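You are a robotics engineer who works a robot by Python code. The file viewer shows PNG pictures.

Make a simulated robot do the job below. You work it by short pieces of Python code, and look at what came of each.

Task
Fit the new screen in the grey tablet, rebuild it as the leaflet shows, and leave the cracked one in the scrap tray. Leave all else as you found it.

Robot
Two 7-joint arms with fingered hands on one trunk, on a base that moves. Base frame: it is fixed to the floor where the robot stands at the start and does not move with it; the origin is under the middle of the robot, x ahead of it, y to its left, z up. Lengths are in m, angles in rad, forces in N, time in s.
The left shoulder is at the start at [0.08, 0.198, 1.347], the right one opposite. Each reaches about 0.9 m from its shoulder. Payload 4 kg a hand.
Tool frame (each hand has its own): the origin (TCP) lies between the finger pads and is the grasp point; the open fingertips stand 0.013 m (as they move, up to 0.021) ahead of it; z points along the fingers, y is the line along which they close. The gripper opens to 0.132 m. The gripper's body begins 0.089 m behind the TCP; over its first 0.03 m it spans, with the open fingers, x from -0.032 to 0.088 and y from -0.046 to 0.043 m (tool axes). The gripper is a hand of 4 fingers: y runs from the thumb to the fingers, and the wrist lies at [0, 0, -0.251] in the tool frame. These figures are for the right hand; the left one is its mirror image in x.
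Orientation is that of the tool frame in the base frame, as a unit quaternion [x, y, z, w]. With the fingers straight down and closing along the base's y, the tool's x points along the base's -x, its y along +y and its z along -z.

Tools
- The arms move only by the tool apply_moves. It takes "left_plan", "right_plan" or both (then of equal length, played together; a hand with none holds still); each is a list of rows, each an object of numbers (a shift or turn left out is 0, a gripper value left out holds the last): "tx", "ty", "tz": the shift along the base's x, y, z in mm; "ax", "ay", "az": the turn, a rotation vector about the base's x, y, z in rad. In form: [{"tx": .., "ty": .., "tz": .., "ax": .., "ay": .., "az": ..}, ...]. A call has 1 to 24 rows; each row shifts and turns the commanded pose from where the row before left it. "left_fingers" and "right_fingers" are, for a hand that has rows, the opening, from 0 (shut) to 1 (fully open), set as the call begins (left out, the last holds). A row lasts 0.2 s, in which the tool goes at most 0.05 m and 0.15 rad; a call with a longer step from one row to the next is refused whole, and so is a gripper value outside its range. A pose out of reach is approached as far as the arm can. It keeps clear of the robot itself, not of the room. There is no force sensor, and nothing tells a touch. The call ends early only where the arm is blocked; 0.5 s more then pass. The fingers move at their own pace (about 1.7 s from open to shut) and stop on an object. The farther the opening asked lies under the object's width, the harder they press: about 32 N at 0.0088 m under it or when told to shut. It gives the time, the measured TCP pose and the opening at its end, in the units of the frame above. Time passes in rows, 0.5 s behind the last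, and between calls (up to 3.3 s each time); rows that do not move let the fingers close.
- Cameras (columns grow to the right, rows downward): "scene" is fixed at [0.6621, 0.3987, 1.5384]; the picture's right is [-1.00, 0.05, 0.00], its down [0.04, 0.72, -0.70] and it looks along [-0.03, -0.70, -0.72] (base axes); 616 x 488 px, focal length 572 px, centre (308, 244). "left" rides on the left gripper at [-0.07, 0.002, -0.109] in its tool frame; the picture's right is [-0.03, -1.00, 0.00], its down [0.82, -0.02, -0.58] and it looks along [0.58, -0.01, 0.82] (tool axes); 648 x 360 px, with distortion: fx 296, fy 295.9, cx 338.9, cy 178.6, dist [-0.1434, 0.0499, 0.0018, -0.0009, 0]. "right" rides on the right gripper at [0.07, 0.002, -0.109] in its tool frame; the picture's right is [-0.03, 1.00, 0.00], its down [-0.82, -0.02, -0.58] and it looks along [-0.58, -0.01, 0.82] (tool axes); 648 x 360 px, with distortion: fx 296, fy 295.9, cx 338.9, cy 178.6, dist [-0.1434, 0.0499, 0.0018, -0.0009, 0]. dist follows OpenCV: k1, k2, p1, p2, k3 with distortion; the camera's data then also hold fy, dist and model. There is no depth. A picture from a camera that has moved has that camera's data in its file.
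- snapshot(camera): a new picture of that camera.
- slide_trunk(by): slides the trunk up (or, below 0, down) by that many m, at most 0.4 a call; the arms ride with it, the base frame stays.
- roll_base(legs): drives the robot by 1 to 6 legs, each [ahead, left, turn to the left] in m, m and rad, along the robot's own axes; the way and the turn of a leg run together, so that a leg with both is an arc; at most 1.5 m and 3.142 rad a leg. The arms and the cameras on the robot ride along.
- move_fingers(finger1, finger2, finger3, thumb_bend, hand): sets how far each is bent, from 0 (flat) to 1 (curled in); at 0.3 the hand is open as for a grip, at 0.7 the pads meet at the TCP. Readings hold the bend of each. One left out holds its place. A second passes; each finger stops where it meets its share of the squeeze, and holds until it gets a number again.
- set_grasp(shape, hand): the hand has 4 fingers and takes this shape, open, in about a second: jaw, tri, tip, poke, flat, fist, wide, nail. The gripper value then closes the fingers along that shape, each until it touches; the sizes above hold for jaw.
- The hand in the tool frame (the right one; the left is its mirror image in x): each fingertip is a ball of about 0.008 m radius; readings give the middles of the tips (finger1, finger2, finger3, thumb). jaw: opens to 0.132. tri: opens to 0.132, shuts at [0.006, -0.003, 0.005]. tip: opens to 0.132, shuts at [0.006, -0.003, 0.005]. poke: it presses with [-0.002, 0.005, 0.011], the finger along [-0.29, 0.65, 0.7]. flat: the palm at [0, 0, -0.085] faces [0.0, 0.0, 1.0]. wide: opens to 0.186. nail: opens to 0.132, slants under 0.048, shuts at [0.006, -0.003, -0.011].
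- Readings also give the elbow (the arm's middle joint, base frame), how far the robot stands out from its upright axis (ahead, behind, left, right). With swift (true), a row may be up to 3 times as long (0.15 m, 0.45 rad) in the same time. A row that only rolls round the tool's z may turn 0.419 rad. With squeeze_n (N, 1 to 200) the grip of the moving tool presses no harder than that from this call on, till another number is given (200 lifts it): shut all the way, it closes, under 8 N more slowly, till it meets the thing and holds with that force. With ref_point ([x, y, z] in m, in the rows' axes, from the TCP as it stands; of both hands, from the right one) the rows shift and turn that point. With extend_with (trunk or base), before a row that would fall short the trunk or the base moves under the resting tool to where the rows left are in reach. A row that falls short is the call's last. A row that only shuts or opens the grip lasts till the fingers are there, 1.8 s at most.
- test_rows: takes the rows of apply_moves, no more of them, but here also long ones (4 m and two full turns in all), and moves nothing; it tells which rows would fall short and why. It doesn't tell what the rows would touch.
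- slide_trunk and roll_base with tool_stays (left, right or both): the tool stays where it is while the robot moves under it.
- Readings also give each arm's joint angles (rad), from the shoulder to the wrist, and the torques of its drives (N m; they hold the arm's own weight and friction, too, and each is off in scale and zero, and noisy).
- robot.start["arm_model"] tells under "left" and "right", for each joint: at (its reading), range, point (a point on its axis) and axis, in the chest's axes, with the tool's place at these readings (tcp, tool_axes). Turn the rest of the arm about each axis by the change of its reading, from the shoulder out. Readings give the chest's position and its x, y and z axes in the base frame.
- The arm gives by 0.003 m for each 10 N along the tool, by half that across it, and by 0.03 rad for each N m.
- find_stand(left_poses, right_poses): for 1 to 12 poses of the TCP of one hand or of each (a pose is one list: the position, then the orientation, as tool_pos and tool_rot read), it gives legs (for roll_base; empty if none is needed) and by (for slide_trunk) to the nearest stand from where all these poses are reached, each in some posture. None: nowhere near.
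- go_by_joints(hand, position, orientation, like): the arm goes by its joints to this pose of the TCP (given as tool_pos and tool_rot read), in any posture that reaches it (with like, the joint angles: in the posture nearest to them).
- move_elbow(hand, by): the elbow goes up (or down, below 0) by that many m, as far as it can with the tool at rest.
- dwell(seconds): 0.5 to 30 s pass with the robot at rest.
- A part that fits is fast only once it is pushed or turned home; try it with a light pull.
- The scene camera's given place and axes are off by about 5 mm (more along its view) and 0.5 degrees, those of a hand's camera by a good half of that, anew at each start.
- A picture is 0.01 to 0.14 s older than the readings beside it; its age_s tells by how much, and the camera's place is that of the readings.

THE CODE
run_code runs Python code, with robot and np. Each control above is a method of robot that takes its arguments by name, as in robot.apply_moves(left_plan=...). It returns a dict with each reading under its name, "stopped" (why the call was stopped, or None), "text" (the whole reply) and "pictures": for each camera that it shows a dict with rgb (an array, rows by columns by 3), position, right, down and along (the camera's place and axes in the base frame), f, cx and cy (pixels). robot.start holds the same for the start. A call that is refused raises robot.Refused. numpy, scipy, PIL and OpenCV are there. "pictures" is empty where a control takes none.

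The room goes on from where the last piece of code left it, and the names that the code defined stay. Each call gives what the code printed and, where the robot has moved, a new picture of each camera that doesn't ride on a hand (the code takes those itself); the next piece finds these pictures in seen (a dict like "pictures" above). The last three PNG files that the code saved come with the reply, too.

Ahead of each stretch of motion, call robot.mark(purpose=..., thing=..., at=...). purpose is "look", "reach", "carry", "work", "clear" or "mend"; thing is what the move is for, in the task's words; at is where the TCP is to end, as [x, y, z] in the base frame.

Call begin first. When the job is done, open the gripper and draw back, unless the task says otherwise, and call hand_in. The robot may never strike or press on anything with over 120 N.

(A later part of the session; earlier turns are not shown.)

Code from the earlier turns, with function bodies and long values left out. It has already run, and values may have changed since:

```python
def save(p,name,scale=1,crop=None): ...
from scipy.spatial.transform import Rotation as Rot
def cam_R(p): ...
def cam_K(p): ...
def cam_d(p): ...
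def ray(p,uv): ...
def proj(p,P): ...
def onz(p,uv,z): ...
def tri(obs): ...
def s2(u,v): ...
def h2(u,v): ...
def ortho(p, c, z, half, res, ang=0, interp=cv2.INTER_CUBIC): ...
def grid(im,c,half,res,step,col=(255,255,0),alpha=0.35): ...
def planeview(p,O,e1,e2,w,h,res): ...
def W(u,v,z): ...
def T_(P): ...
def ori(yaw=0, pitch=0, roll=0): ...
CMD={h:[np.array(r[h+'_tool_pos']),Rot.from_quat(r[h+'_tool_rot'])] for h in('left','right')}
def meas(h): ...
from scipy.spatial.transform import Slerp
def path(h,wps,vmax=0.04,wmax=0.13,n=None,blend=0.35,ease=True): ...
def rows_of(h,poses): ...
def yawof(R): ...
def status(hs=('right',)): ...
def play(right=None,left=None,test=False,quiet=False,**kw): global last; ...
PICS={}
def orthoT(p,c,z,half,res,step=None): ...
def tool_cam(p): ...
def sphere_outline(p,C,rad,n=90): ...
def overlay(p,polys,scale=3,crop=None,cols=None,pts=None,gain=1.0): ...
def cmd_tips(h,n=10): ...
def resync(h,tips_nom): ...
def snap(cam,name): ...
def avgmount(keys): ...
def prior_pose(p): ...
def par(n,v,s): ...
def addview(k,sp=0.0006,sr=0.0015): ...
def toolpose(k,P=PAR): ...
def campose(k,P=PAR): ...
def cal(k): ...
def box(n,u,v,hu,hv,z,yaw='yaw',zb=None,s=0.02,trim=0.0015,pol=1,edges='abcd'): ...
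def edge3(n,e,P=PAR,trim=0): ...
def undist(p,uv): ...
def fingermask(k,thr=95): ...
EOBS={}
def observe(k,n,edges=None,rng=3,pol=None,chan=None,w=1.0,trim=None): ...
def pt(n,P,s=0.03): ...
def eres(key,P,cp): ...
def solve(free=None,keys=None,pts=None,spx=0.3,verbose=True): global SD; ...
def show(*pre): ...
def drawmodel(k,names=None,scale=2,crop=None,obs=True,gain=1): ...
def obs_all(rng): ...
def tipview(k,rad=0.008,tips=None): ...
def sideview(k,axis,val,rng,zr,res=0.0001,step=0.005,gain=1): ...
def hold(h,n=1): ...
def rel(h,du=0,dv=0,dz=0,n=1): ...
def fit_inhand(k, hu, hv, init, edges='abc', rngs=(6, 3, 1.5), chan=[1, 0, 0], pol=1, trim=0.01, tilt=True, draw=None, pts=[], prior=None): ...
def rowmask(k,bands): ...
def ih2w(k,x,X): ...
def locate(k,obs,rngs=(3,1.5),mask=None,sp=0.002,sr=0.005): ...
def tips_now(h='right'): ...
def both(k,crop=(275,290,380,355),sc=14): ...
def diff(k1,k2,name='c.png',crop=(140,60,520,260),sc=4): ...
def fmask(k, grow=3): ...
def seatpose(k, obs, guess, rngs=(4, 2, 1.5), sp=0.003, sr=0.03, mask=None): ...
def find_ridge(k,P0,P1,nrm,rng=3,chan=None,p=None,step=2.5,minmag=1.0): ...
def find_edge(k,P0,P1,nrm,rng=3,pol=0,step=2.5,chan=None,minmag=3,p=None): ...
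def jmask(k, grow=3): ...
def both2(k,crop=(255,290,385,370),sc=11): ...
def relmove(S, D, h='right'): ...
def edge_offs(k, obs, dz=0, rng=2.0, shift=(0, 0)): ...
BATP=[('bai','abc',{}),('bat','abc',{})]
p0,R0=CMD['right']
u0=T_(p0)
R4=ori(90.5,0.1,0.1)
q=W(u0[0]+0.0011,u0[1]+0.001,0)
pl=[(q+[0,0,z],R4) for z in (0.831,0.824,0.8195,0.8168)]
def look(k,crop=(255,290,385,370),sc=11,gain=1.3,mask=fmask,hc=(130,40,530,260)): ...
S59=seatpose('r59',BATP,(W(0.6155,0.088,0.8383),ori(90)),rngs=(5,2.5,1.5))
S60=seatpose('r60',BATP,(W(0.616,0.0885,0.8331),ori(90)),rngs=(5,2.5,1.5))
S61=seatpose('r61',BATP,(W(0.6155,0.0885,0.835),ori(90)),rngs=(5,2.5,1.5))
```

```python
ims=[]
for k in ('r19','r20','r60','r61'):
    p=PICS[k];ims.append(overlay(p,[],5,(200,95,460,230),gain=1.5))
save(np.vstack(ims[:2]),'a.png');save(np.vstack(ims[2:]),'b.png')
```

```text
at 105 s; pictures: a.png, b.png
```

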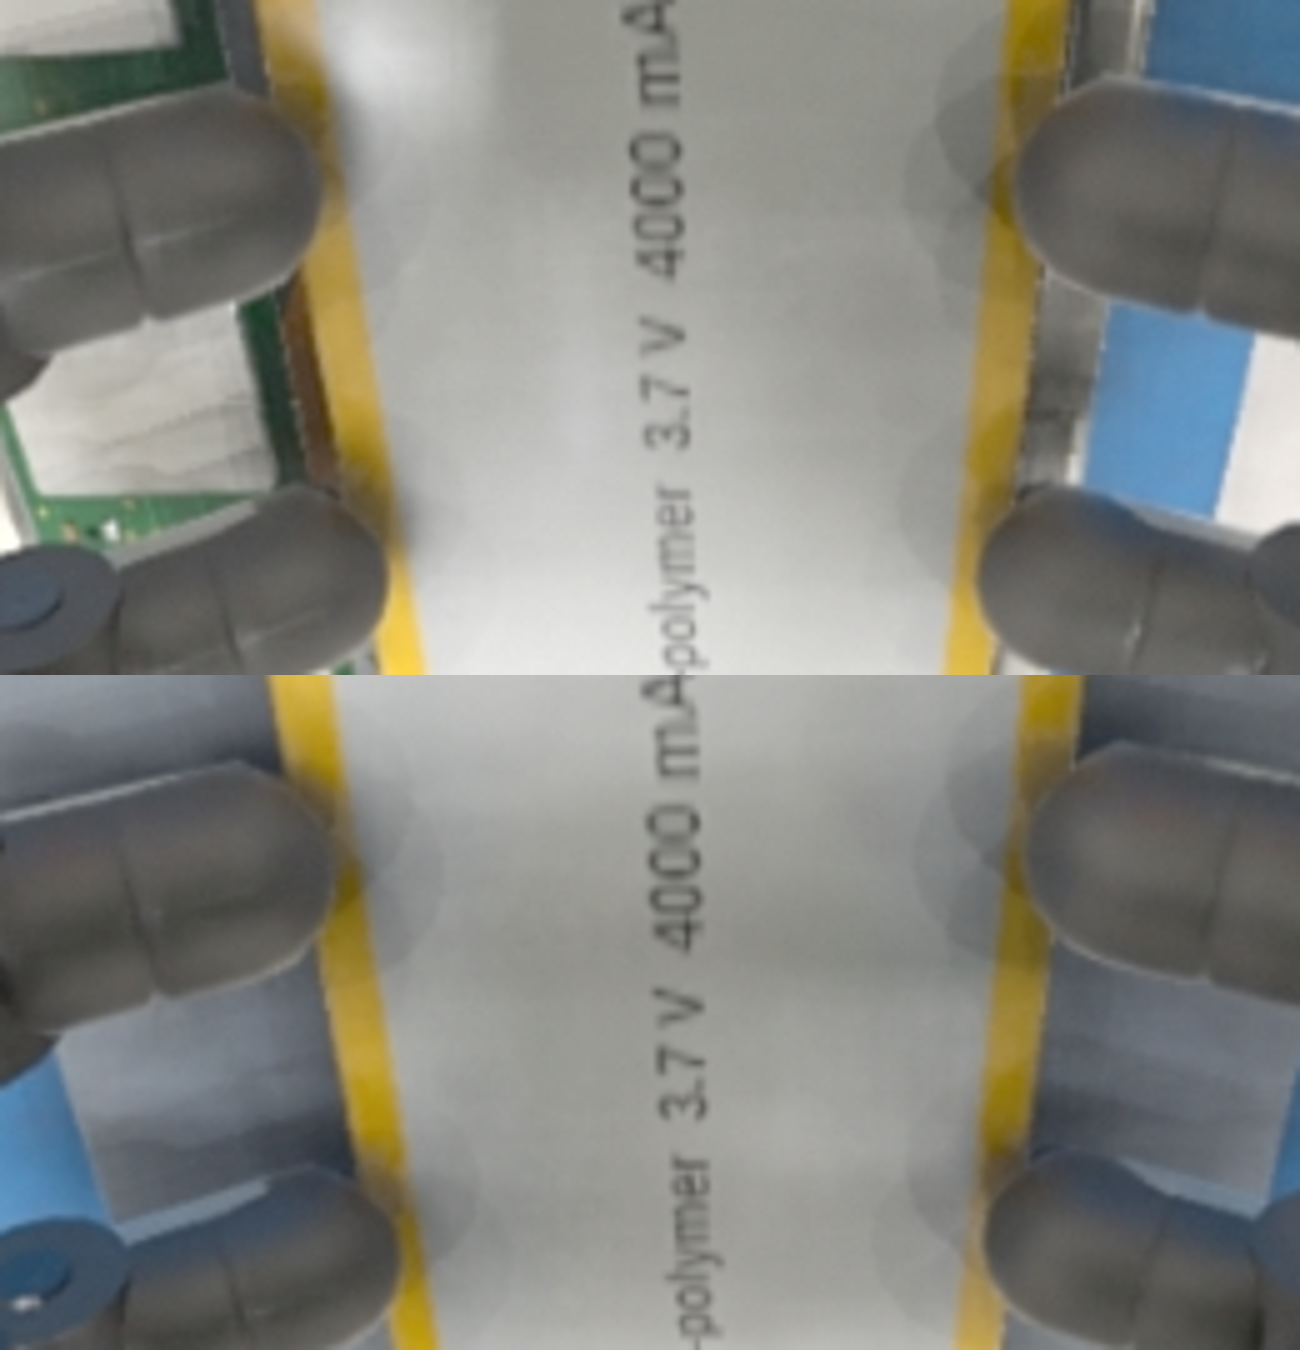

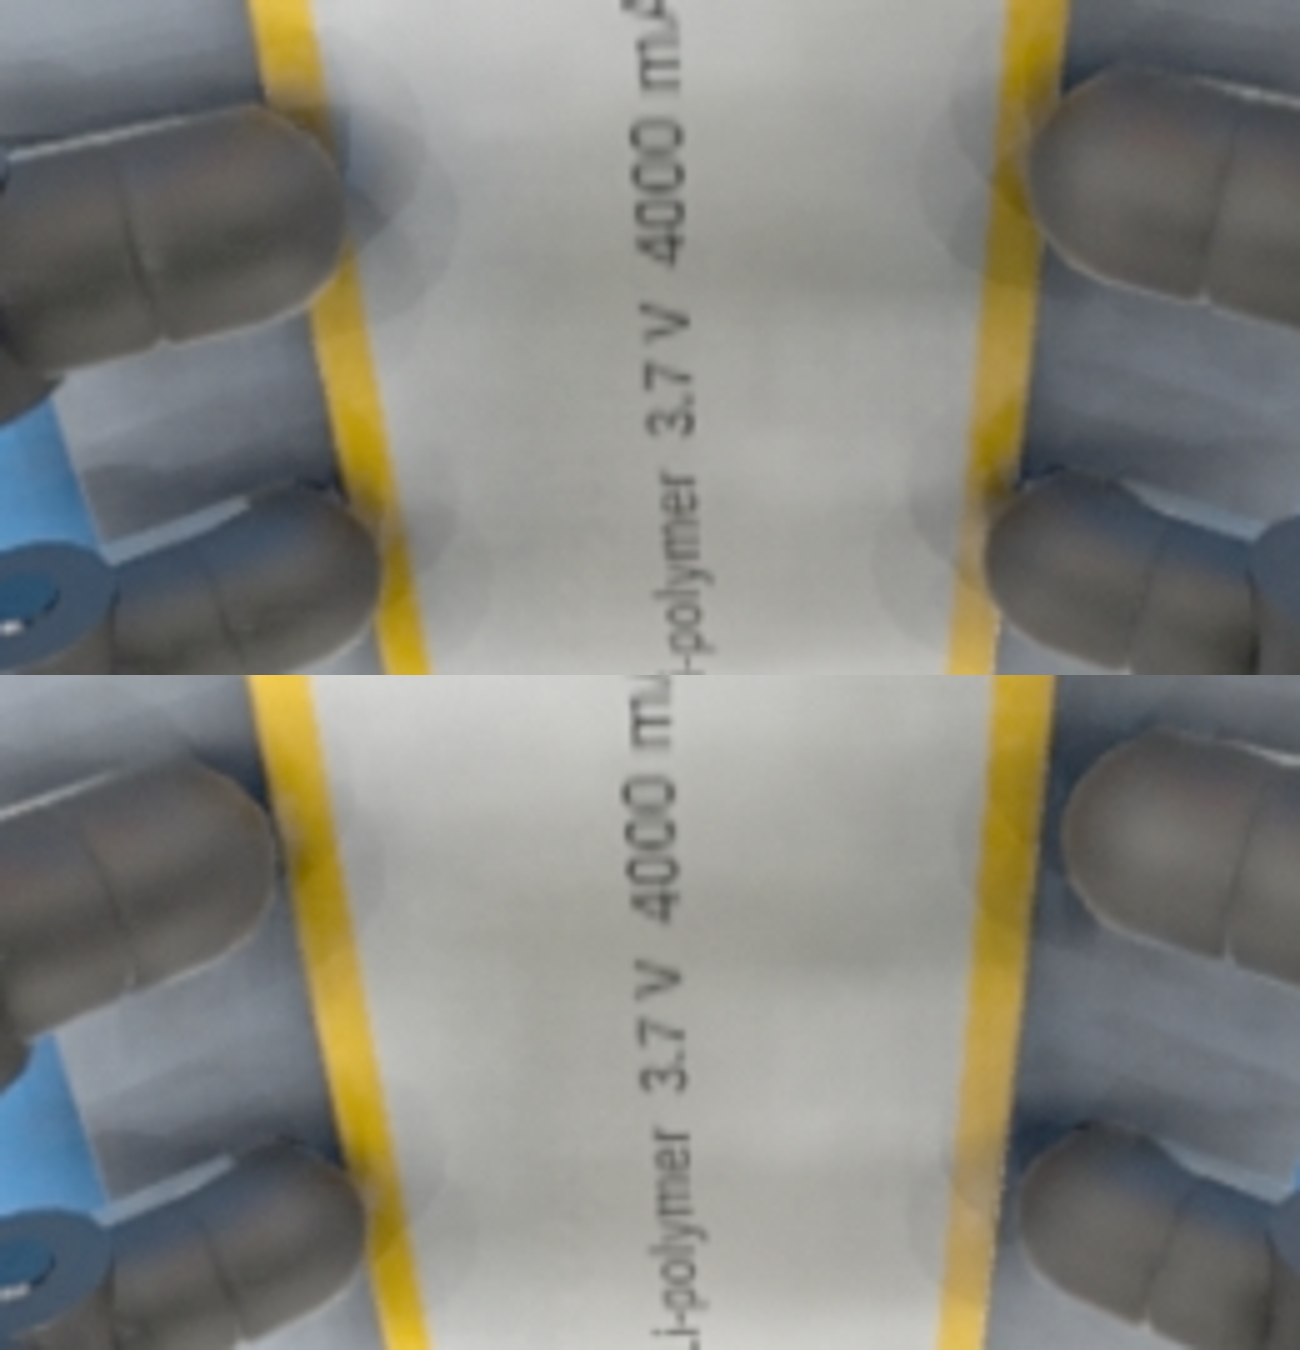

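```python
play(hold('right',2),right_fingers=0,squeeze_n=20)
look('62',crop=(200,390,350,488),sc=9)
S62=seatpose('r62',BATP,(W(0.6155,0.0885,0.8325),ori(90)),rngs=(5,2.5,1.5))
print('TCP over battery top',(S62[0][2]-0.8357)*1e3)
print(tips_now()*1000)
```

```text
right uvz [0.6211 0.3202 0.8136] err mm [-1.1422  0.1533  1.3   ] yaw 90.49 lean [0.48 0.08] rot err [-0.02 -0.38 -0.01] w 0.051 bend [0.58, 0.58, 0.57, 0.41]
   q [-0.845, 0.211, 0.384, 1.08, 2.445, 2.053, 0.143] tau [-0.05, 16.46, 12.37, 4.07, 0.43, 0.3, 0.02] elbow [0.4131 0.0903 1.0704]
   t 106.0 stopped None
r62p located uvz [0.6154 0.0894 0.8333] vs cmd mm [-0.12  0.85  0.75] yaw 89.84 lean [0.84 0.1 ] sd [np.float64(0.18), np.float64(0.51), np.float64(0.15), np.float64(3.8), np.float64(6.15), np.float64(0.92)]
TCP over battery top -2.4486475732961033
[[ 18.5046  33.8642  -8.5917]
 [-17.5449  34.031   -8.5296]
 [-17.5666 -32.1561  -8.513 ]
 [ 18.5461 -33.0787  -6.5739]]
at 106 s; pictures: scene, a.png, b.png
```

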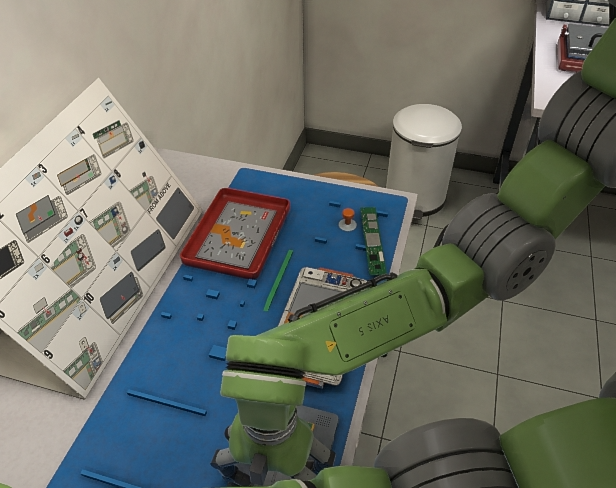

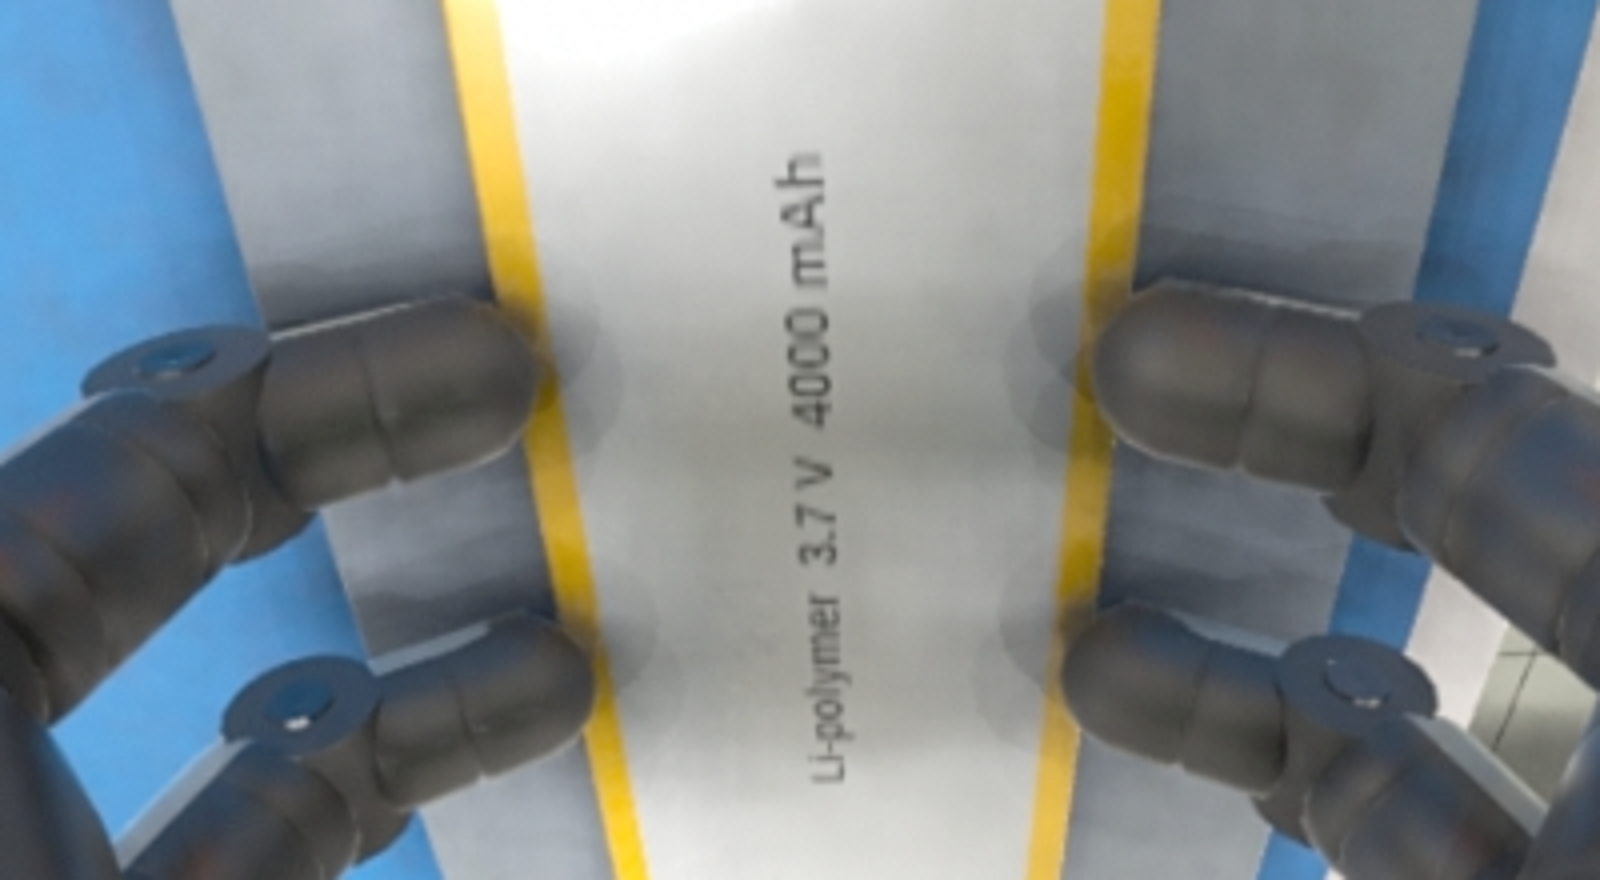

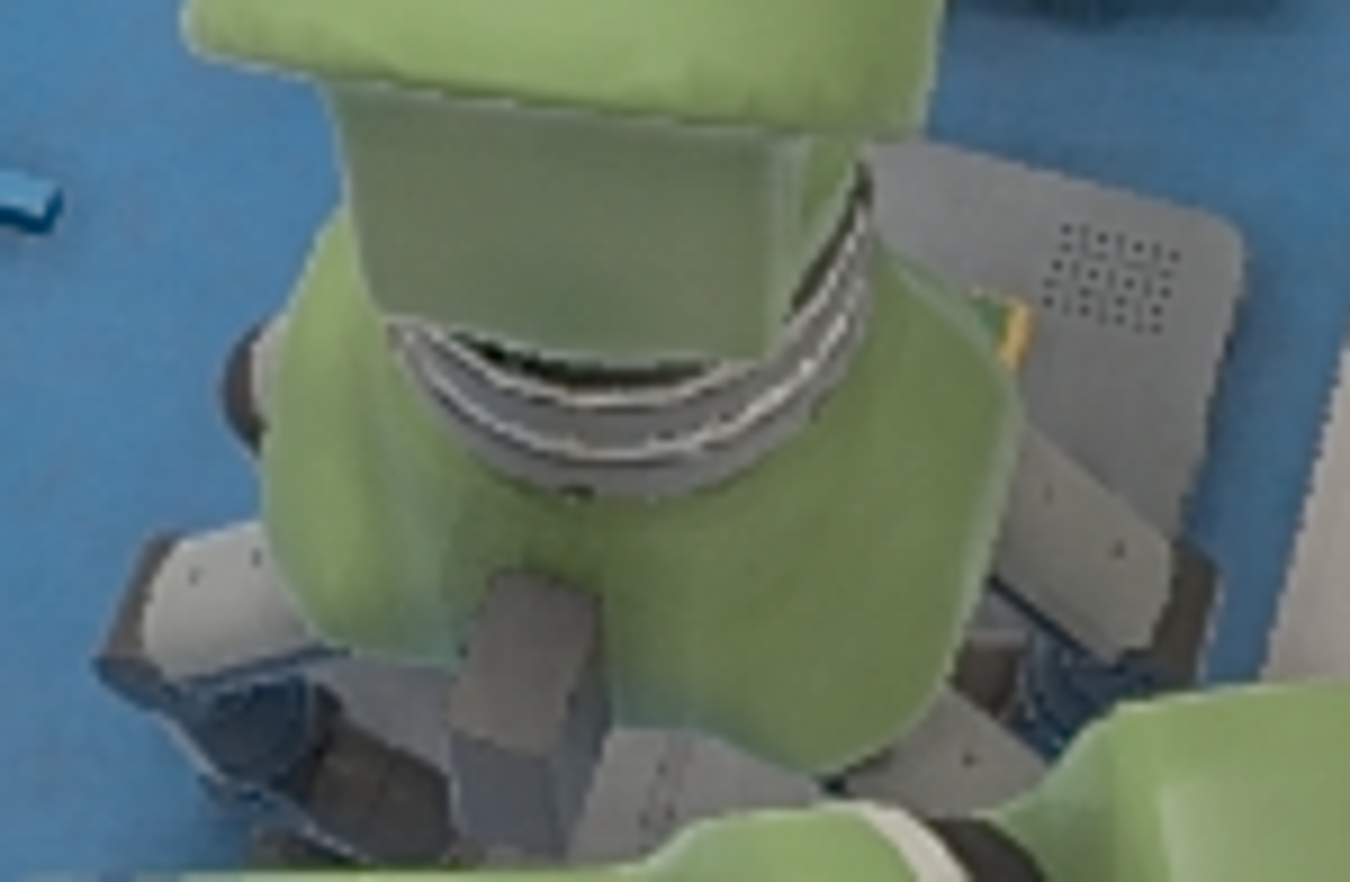

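```python
robot.mark(purpose='carry',thing='battery',at=list(S62[0]))
p0,R0=CMD['right']
play([(p0+[0,0,z],R0) for z in (0.003,0.008,0.015)])
look('63',crop=(200,390,350,488),sc=9)
S63=seatpose('r63',BATP,S62,rngs=(5,2.5,1.5))
print('TCP over battery top',(S63[0][2]-0.8357)*1e3)
L63=locate('r63',[('cvp','abc',{}),('mat','bc',{})])
print(tips_now()*1000)
```

```text
right uvz [0.621  0.3203 0.8274] err mm [-1.208   0.3421  0.1   ] yaw 90.40 lean [0.32 0.06] rot err [-0.04 -0.22 -0.1 ] w 0.018 bend [0.72, 0.72, 0.72, 0.51]
   q [-0.843, 0.195, 0.421, 1.098, 2.412, 2.114, 0.106] tau [-0.08, 20.05, 15.73, 4.98, 0.06, -0.06, -0.01] elbow [0.4132 0.0904 1.0714]
   t 107.4 stopped None
r63p located uvz [0.6167 0.0875 0.8331] vs cmd mm [ 1.31 -1.81 -0.12] yaw 91.21 lean [-0.31  0.27] sd [np.float64(1.16), np.float64(2.54), np.float64(2.06), np.float64(23.43), np.float64(16.94), np.float64(18.5)]
TCP over battery top -2.5683971499360636
r63 located uvz [0.6224 0.3203 0.8267] vs cmd mm [ 0.16  0.34 -0.64] yaw 90.24 lean [ 0.56 -0.02] sd [np.float64(0.24), np.float64(0.65), np.float64(0.15), np.float64(3.02), np.float64(2.4), np.float64(2.41)]
[[ 18.5487   9.9848 -10.6497]
 [-17.5023   9.8355 -10.5871]
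 [-17.5475  -7.1441  -9.5571]
 [ 18.4262 -10.0302  -9.6142]]
at 108 s; pictures: scene, a.png, b.png
```

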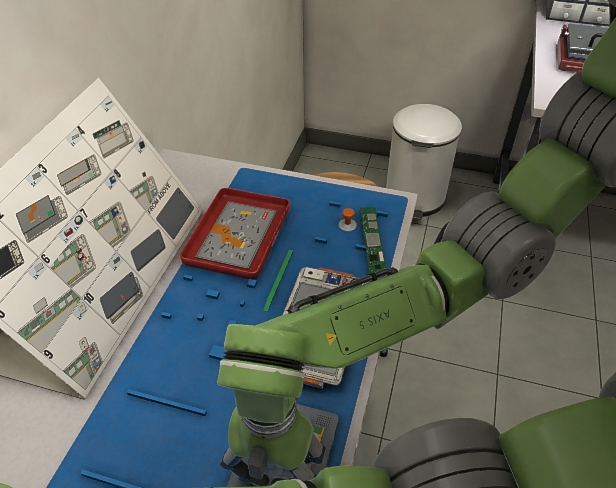

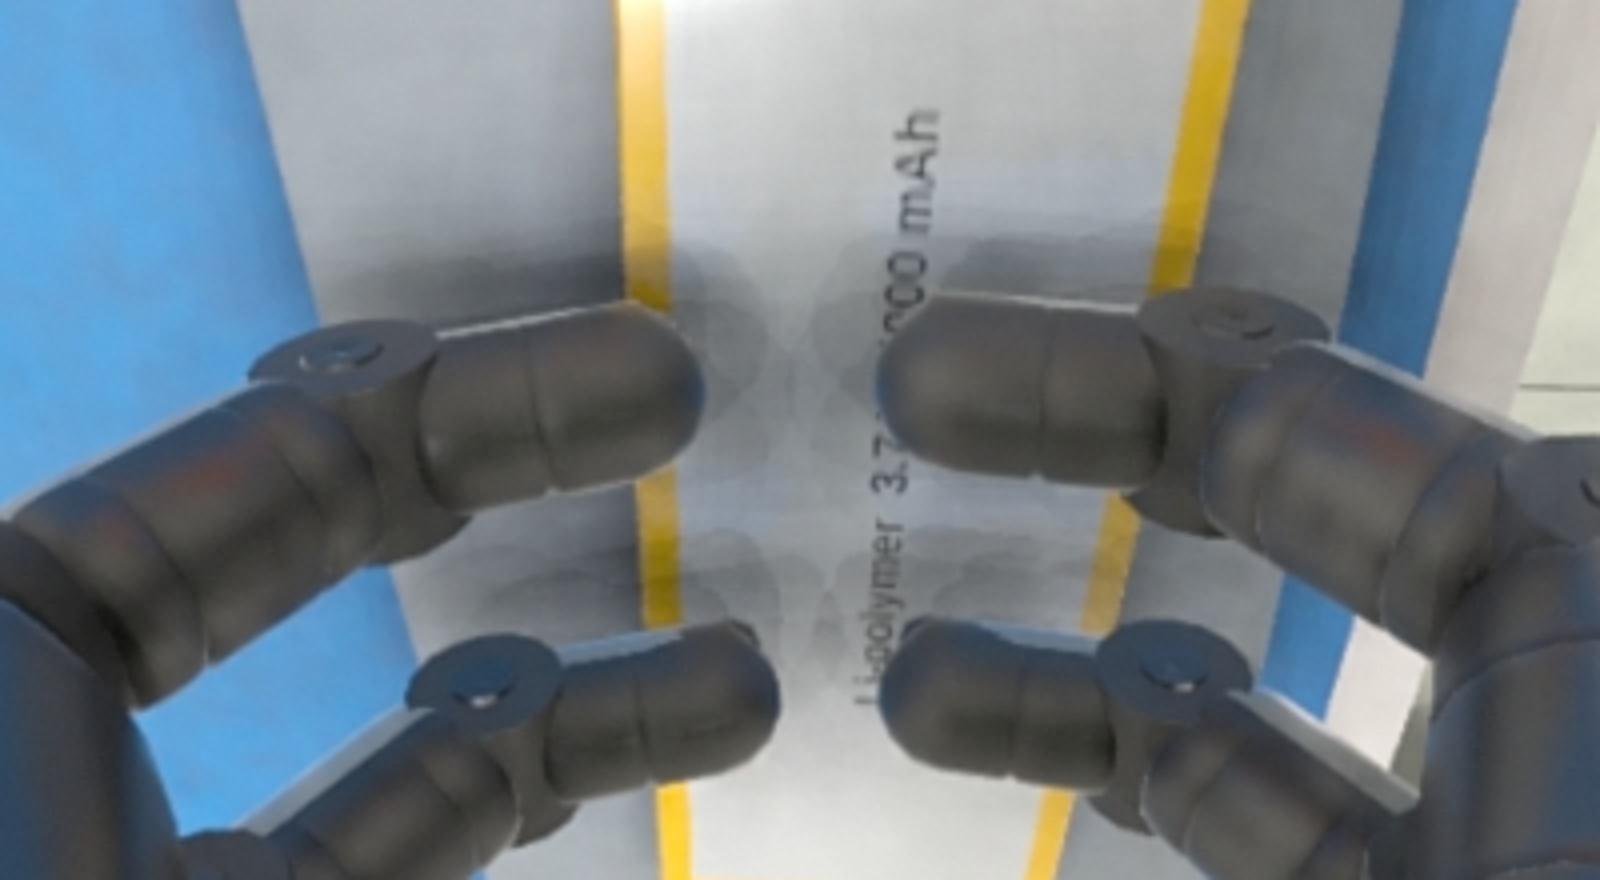

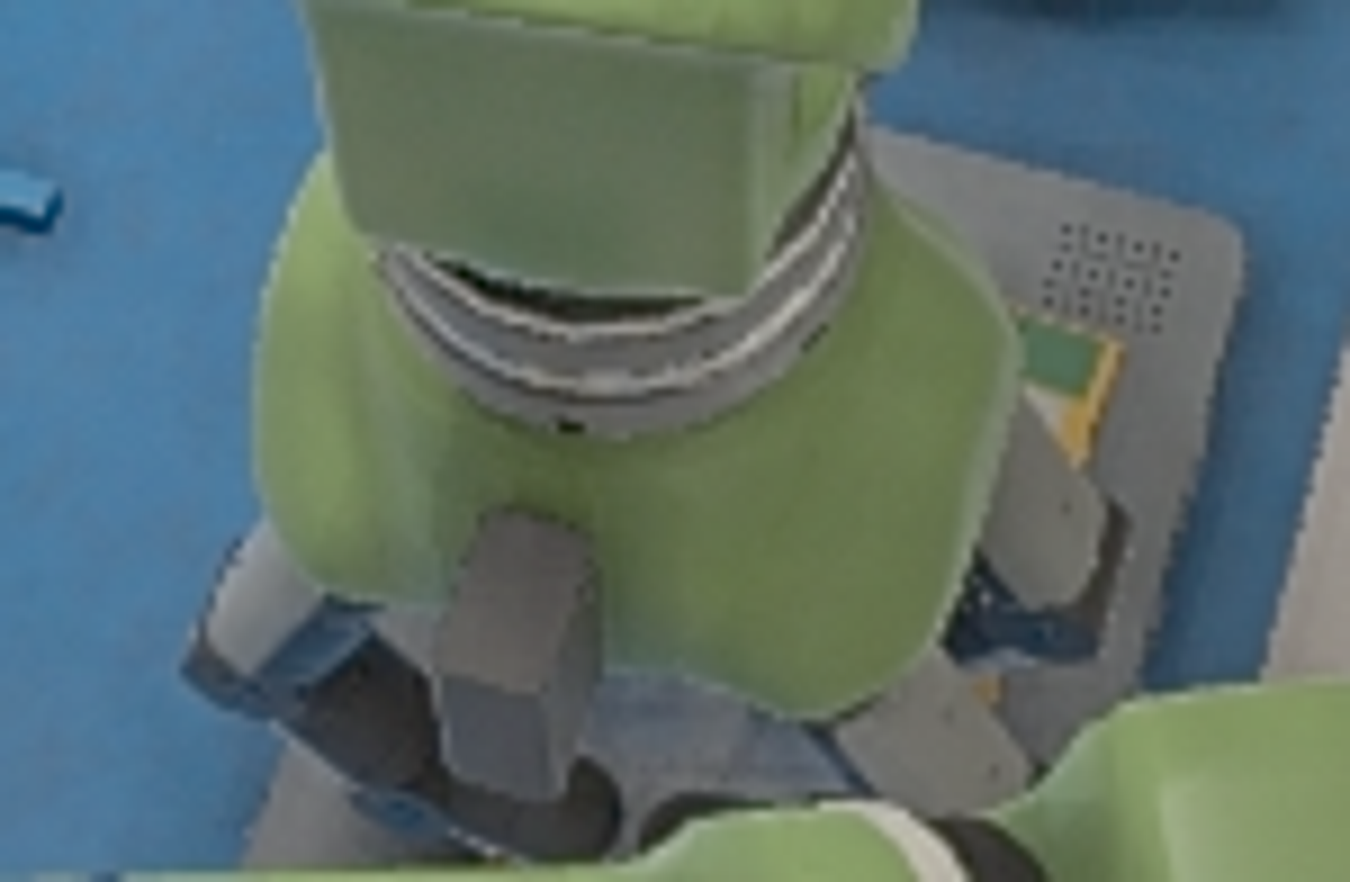

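```python
best=None
for du in (0.007,0.009):
  for yw in (94,96):
    import io,contextlib
    with contextlib.redirect_stdout(io.StringIO()):
        S=seatpose('r63',BATP,(W(0.6154+du,0.0885,0.8357+0.0113),ori(yw,0.5,0)),rngs=(10,5,2.5,1.5),sp=0.005,sr=0.03)
    n=sum(len(v[0]) for k,v in EOBS.items() if k[0]=='r63p')
    print(du,yw,T_(S[0]),round(yawof(S[1]),2),n)
    if best is None or n>best[0]: best=(n,S)
S63=seatpose('r63',BATP,best[1],rngs=(2.5,1.5))
save(drawmodel('r63p',['bai','bat'],scale=3,crop=(130,0,530,300)),'a.png')
print('TCP over battery top',(S63[0][2]-0.8357)*1e3)
```

```text
0.007 94 [0.6239 0.0899 0.847 ] 94.1 132
0.007 96 [0.6238 0.0899 0.847 ] 94.1 132
0.009 94 [0.6239 0.0899 0.847 ] 94.1 132
0.009 96 [0.6239 0.0899 0.847 ] 94.1 132
r63p located uvz [0.6239 0.0899 0.847 ] vs cmd mm [ 0.01  0.02 -0.01] yaw 94.10 lean [0.17 0.27] sd [np.float64(0.29), np.float64(0.75), np.float64(0.25), np.float64(5.24), np.float64(7.21), np.float64(1.38)]
TCP over battery top 11.299241991275855
at 108 s; pictures: a.png
```

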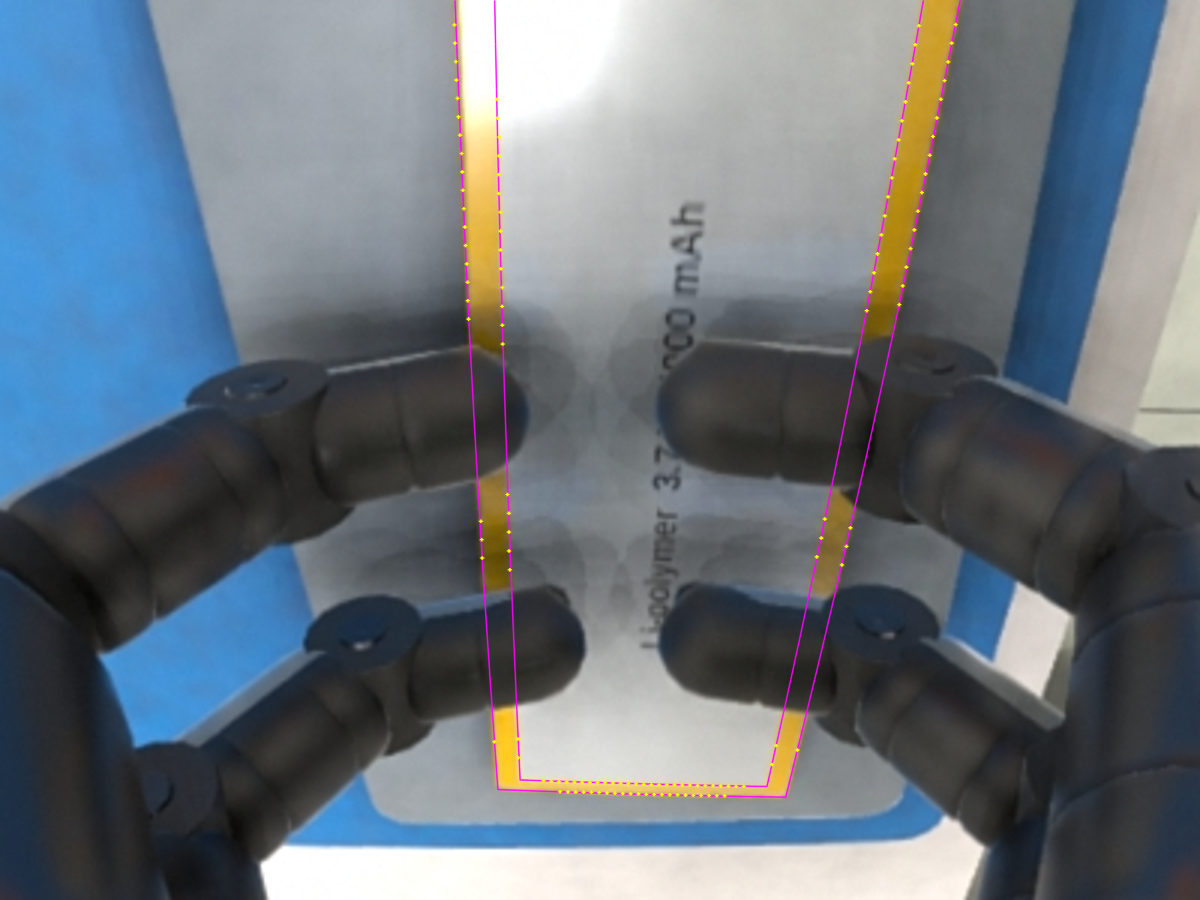

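```python
D=(W(0.6154+0.0007,0.088,0.8357+0.003),ori(90))
p1,R1=relmove((S63[0],ori(94.1)),D)
R1=ori(yawof(CMD['right'][1])-4.1,0,0)
p0,R0=CMD['right']
print(T_(p0),T_(p1),yawof(R1))
robot.mark(purpose='mend',thing='battery',at=list(p1-[0,0,0.006]))
sl=Slerp([0,1],Rot.concatenate([R0,R1]))
pl=[(p0+np.r_[(p1-p0)[:2]*s,(p1-p0)[2]*t],sl(s)) for s,t in ((0.3,0),(0.7,0.2),(1,0.6),(1,1))]
play(pl,right_fingers=0.405)
look('64',crop=(200,390,350,488),sc=9)
S64=seatpose('r64',BATP,D,rngs=(5,2.5,1.5))
print('TCP over battery top',(S64[0][2]-0.8357)*1e3)
print(tips_now()*1000)
```

```text
[0.6222 0.32   0.8273] [0.6144 0.3186 0.819 ] 86.3999127334931
right uvz [0.6143 0.3176 0.8185] err mm [-0.0268 -0.9734 -0.4845] yaw 86.20 lean [ 0.11 -0.23] rot err [-0.23 -0.11 -0.2 ] w 0.0534 bend [0.57, 0.56, 0.57, 0.4]
   q [-0.855, 0.183, 0.403, 1.112, 2.423, 2.096, 0.202] tau [0.43, 19.58, 15.54, 5.17, 0.1, -0.06, 0.01] elbow [0.41   0.0892 1.0666]
   t 109.1 stopped None
r64p located uvz [0.6158 0.0882 0.8384] vs cmd mm [-0.33  0.2  -0.31] yaw 89.96 lean [0.25 0.03] sd [np.float64(0.19), np.float64(0.52), np.float64(0.15), np.float64(4.06), np.float64(6.49), np.float64(0.95)]
TCP over battery top 2.6942973292239936
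[[ 18.6528  35.0564  -6.6155]
 [-17.5292  35.9471  -6.4155]
 [-17.5615 -33.0301  -6.6155]
 [ 18.4896 -33.9742  -6.6155]]
at 109 s; pictures: scene, a.png, b.png
```

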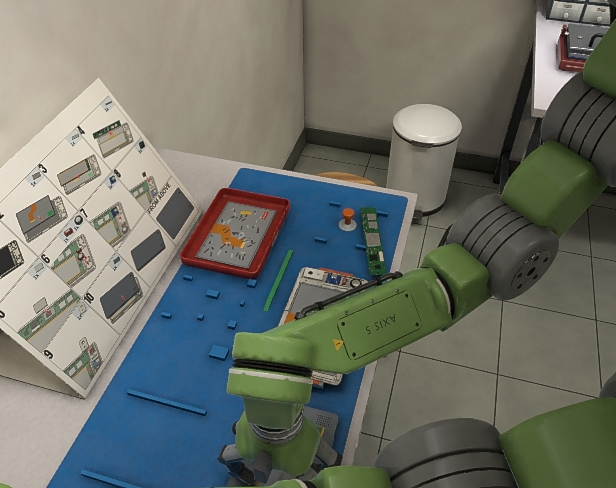

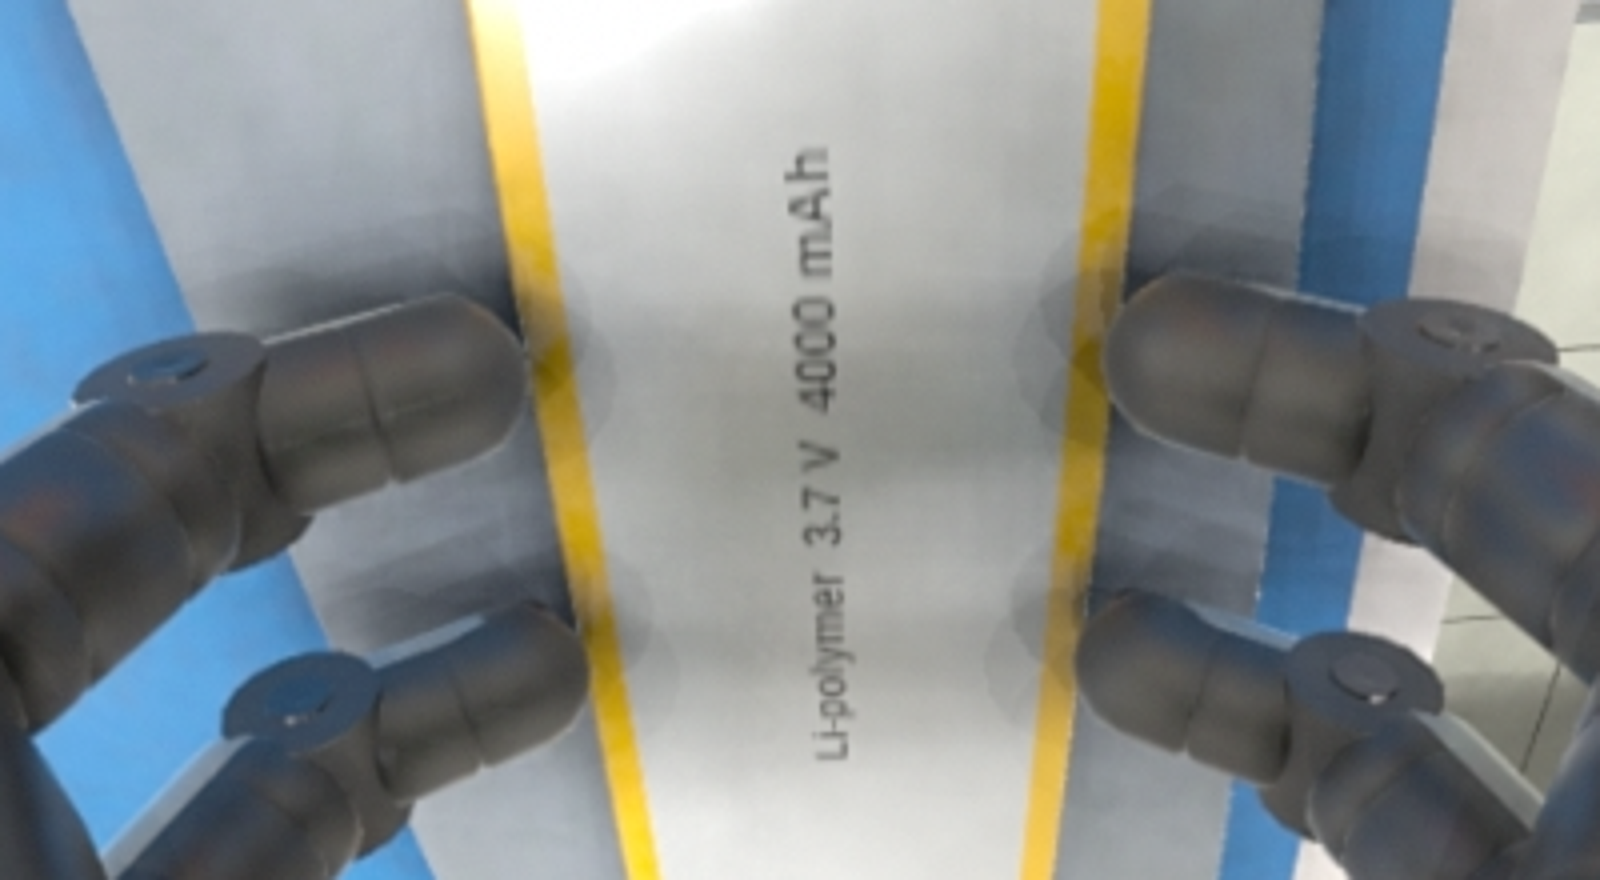

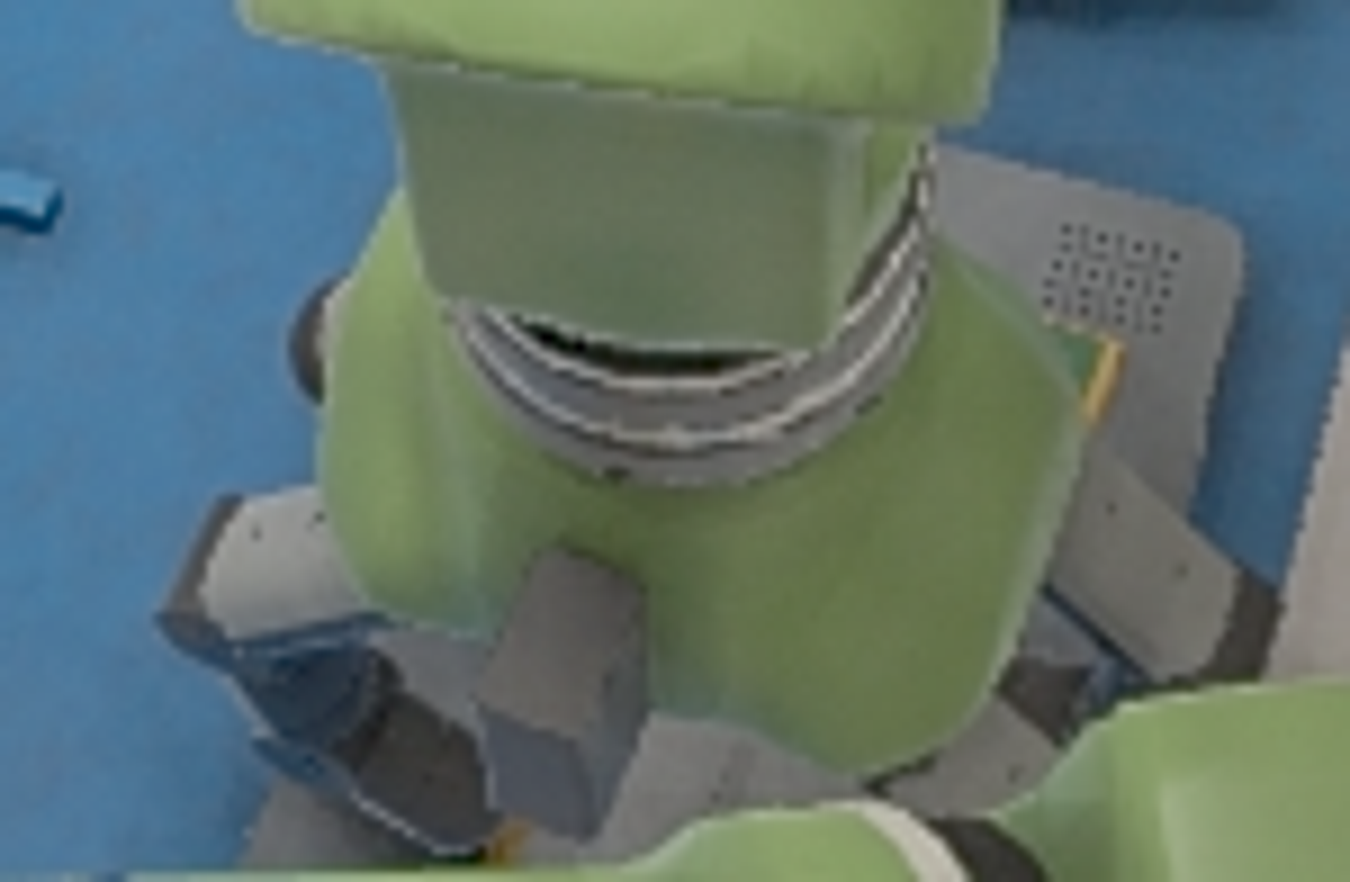

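```python
p0,R0=CMD['right']
play([(p0+W(0.0002,0,z),R0) for z in (-0.003,-0.0055,-0.0076)])
look('65',crop=(200,390,350,488),sc=9)
S65=seatpose('r65',BATP,(W(0.616,0.088,0.833),ori(90)),rngs=(5,2.5,1.5))
print('TCP over battery top',(S65[0][2]-0.8357)*1e3)
print(tips_now()*1000)
```

```text
right uvz [0.6148 0.318  0.814 ] err mm [ 0.274  -0.5872  2.6155] yaw 86.20 lean [ 0.11 -0.23] rot err [-0.23 -0.11 -0.2 ] w 0.0531 bend [0.57, 0.56, 0.56, 0.4]
   q [-0.852, 0.192, 0.387, 1.105, 2.438, 2.072, 0.213] tau [1.04, 16.98, 12.92, 3.95, -0.06, -0.19, -0.05] elbow [0.4099 0.0847 1.0689]
   t 110.0 stopped None
r65p located uvz [0.616  0.088  0.8332] vs cmd mm [-0.01 -0.03  0.24] yaw 89.95 lean [0.15 0.07] sd [np.float64(0.18), np.float64(0.49), np.float64(0.14), np.float64(3.72), np.float64(6.2), np.float64(0.9)]
TCP over battery top -2.4614735890230444
[[ 18.5879  35.0716  -6.5155]
 [-17.5019  35.9236  -6.5155]
 [-17.3833 -33.9848  -6.5155]
 [ 18.6477 -33.9443  -6.7155]]
at 110 s; pictures: scene, a.png, b.png
```

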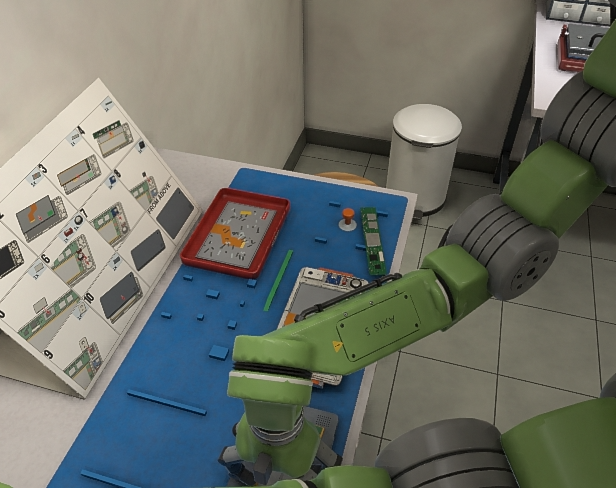

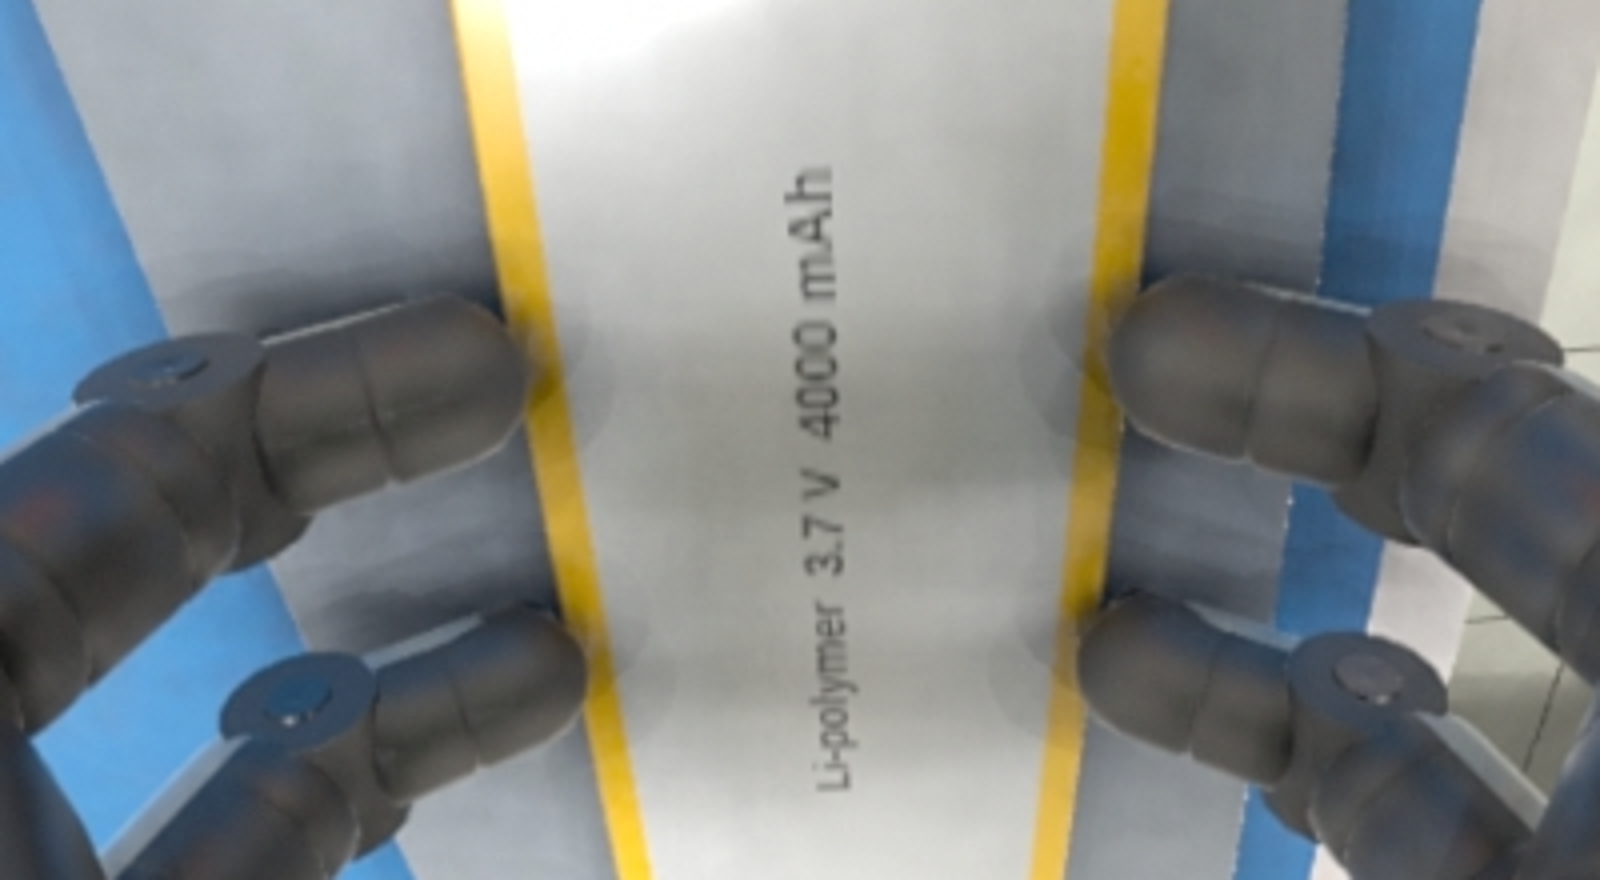

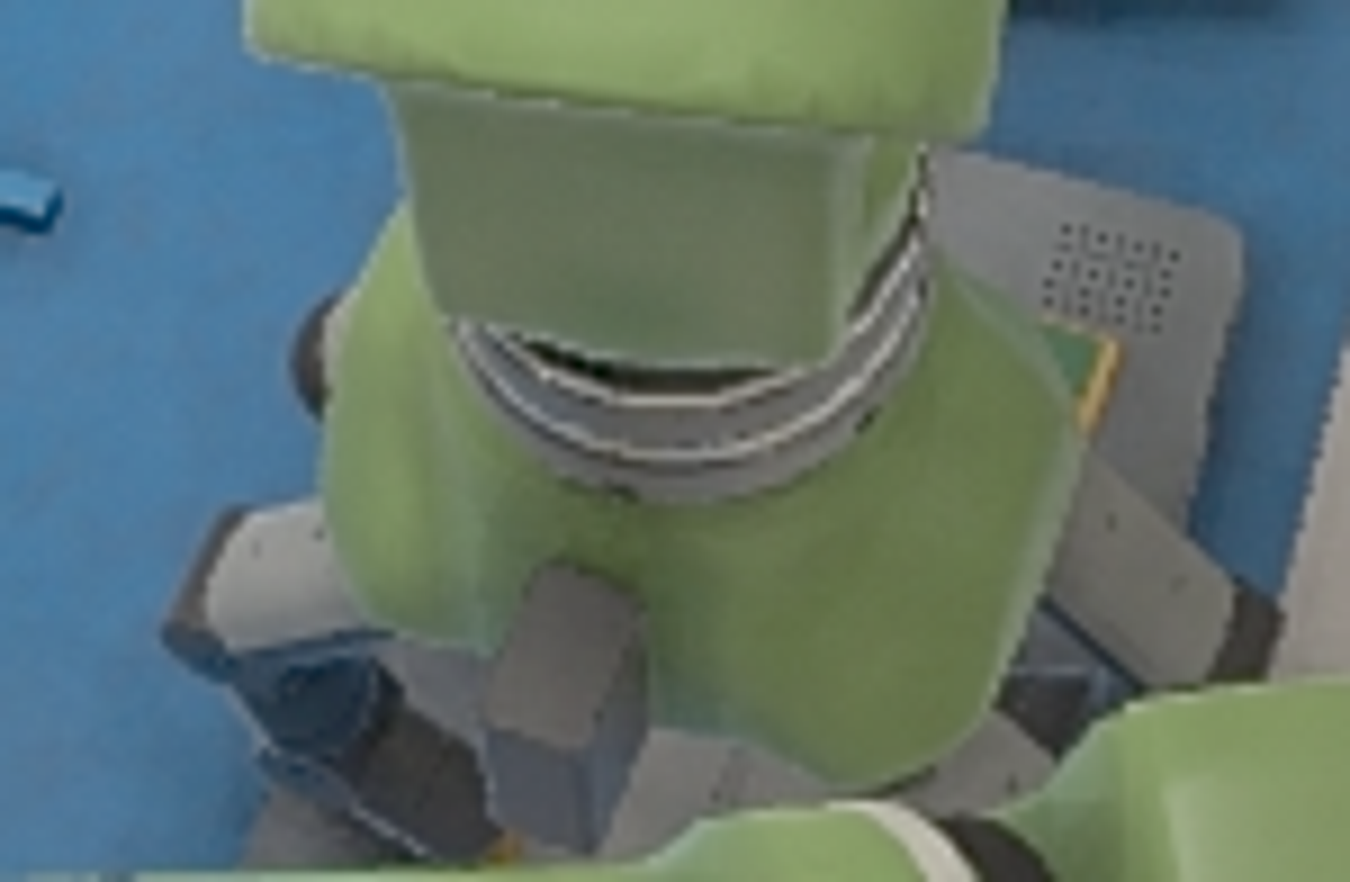

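```python
play(hold('right',3),right_fingers=0,squeeze_n=7.5)
look('66',crop=(200,390,350,488),sc=9)
S66=seatpose('r66',BATP,S65,rngs=(5,2.5,1.5))
print('TCP over battery top',(S66[0][2]-0.8357)*1e3)
print(tips_now()*1000)
```

```text
right uvz [0.615  0.318  0.8142] err mm [ 0.4629 -0.5214  2.8155] yaw 86.20 lean [ 0.09 -0.07] rot err [-0.07 -0.09 -0.2 ] w 0.0515 bend [0.57, 0.57, 0.58, 0.4]
   q [-0.852, 0.192, 0.389, 1.105, 2.438, 2.072, 0.213] tau [0.08, 15.83, 13.09, 3.96, -0.16, -0.31, 0.07] elbow [0.4099 0.0847 1.0689]
   t 111.1 stopped None
r66p located uvz [0.6161 0.0879 0.8335] vs cmd mm [ 0.12 -0.03  0.3 ] yaw 89.90 lean [0.25 0.16] sd [np.float64(0.18), np.float64(0.5), np.float64(0.15), np.float64(3.75), np.float64(6.2), np.float64(0.9)]
TCP over battery top -2.1654716794231588
[[ 18.5691  33.9947  -7.5155]
 [-17.351   34.9923  -7.5155]
 [-17.3845 -31.9233  -7.5155]
 [ 18.6078 -31.975   -7.7155]]
at 111 s; pictures: scene, a.png, b.png
```

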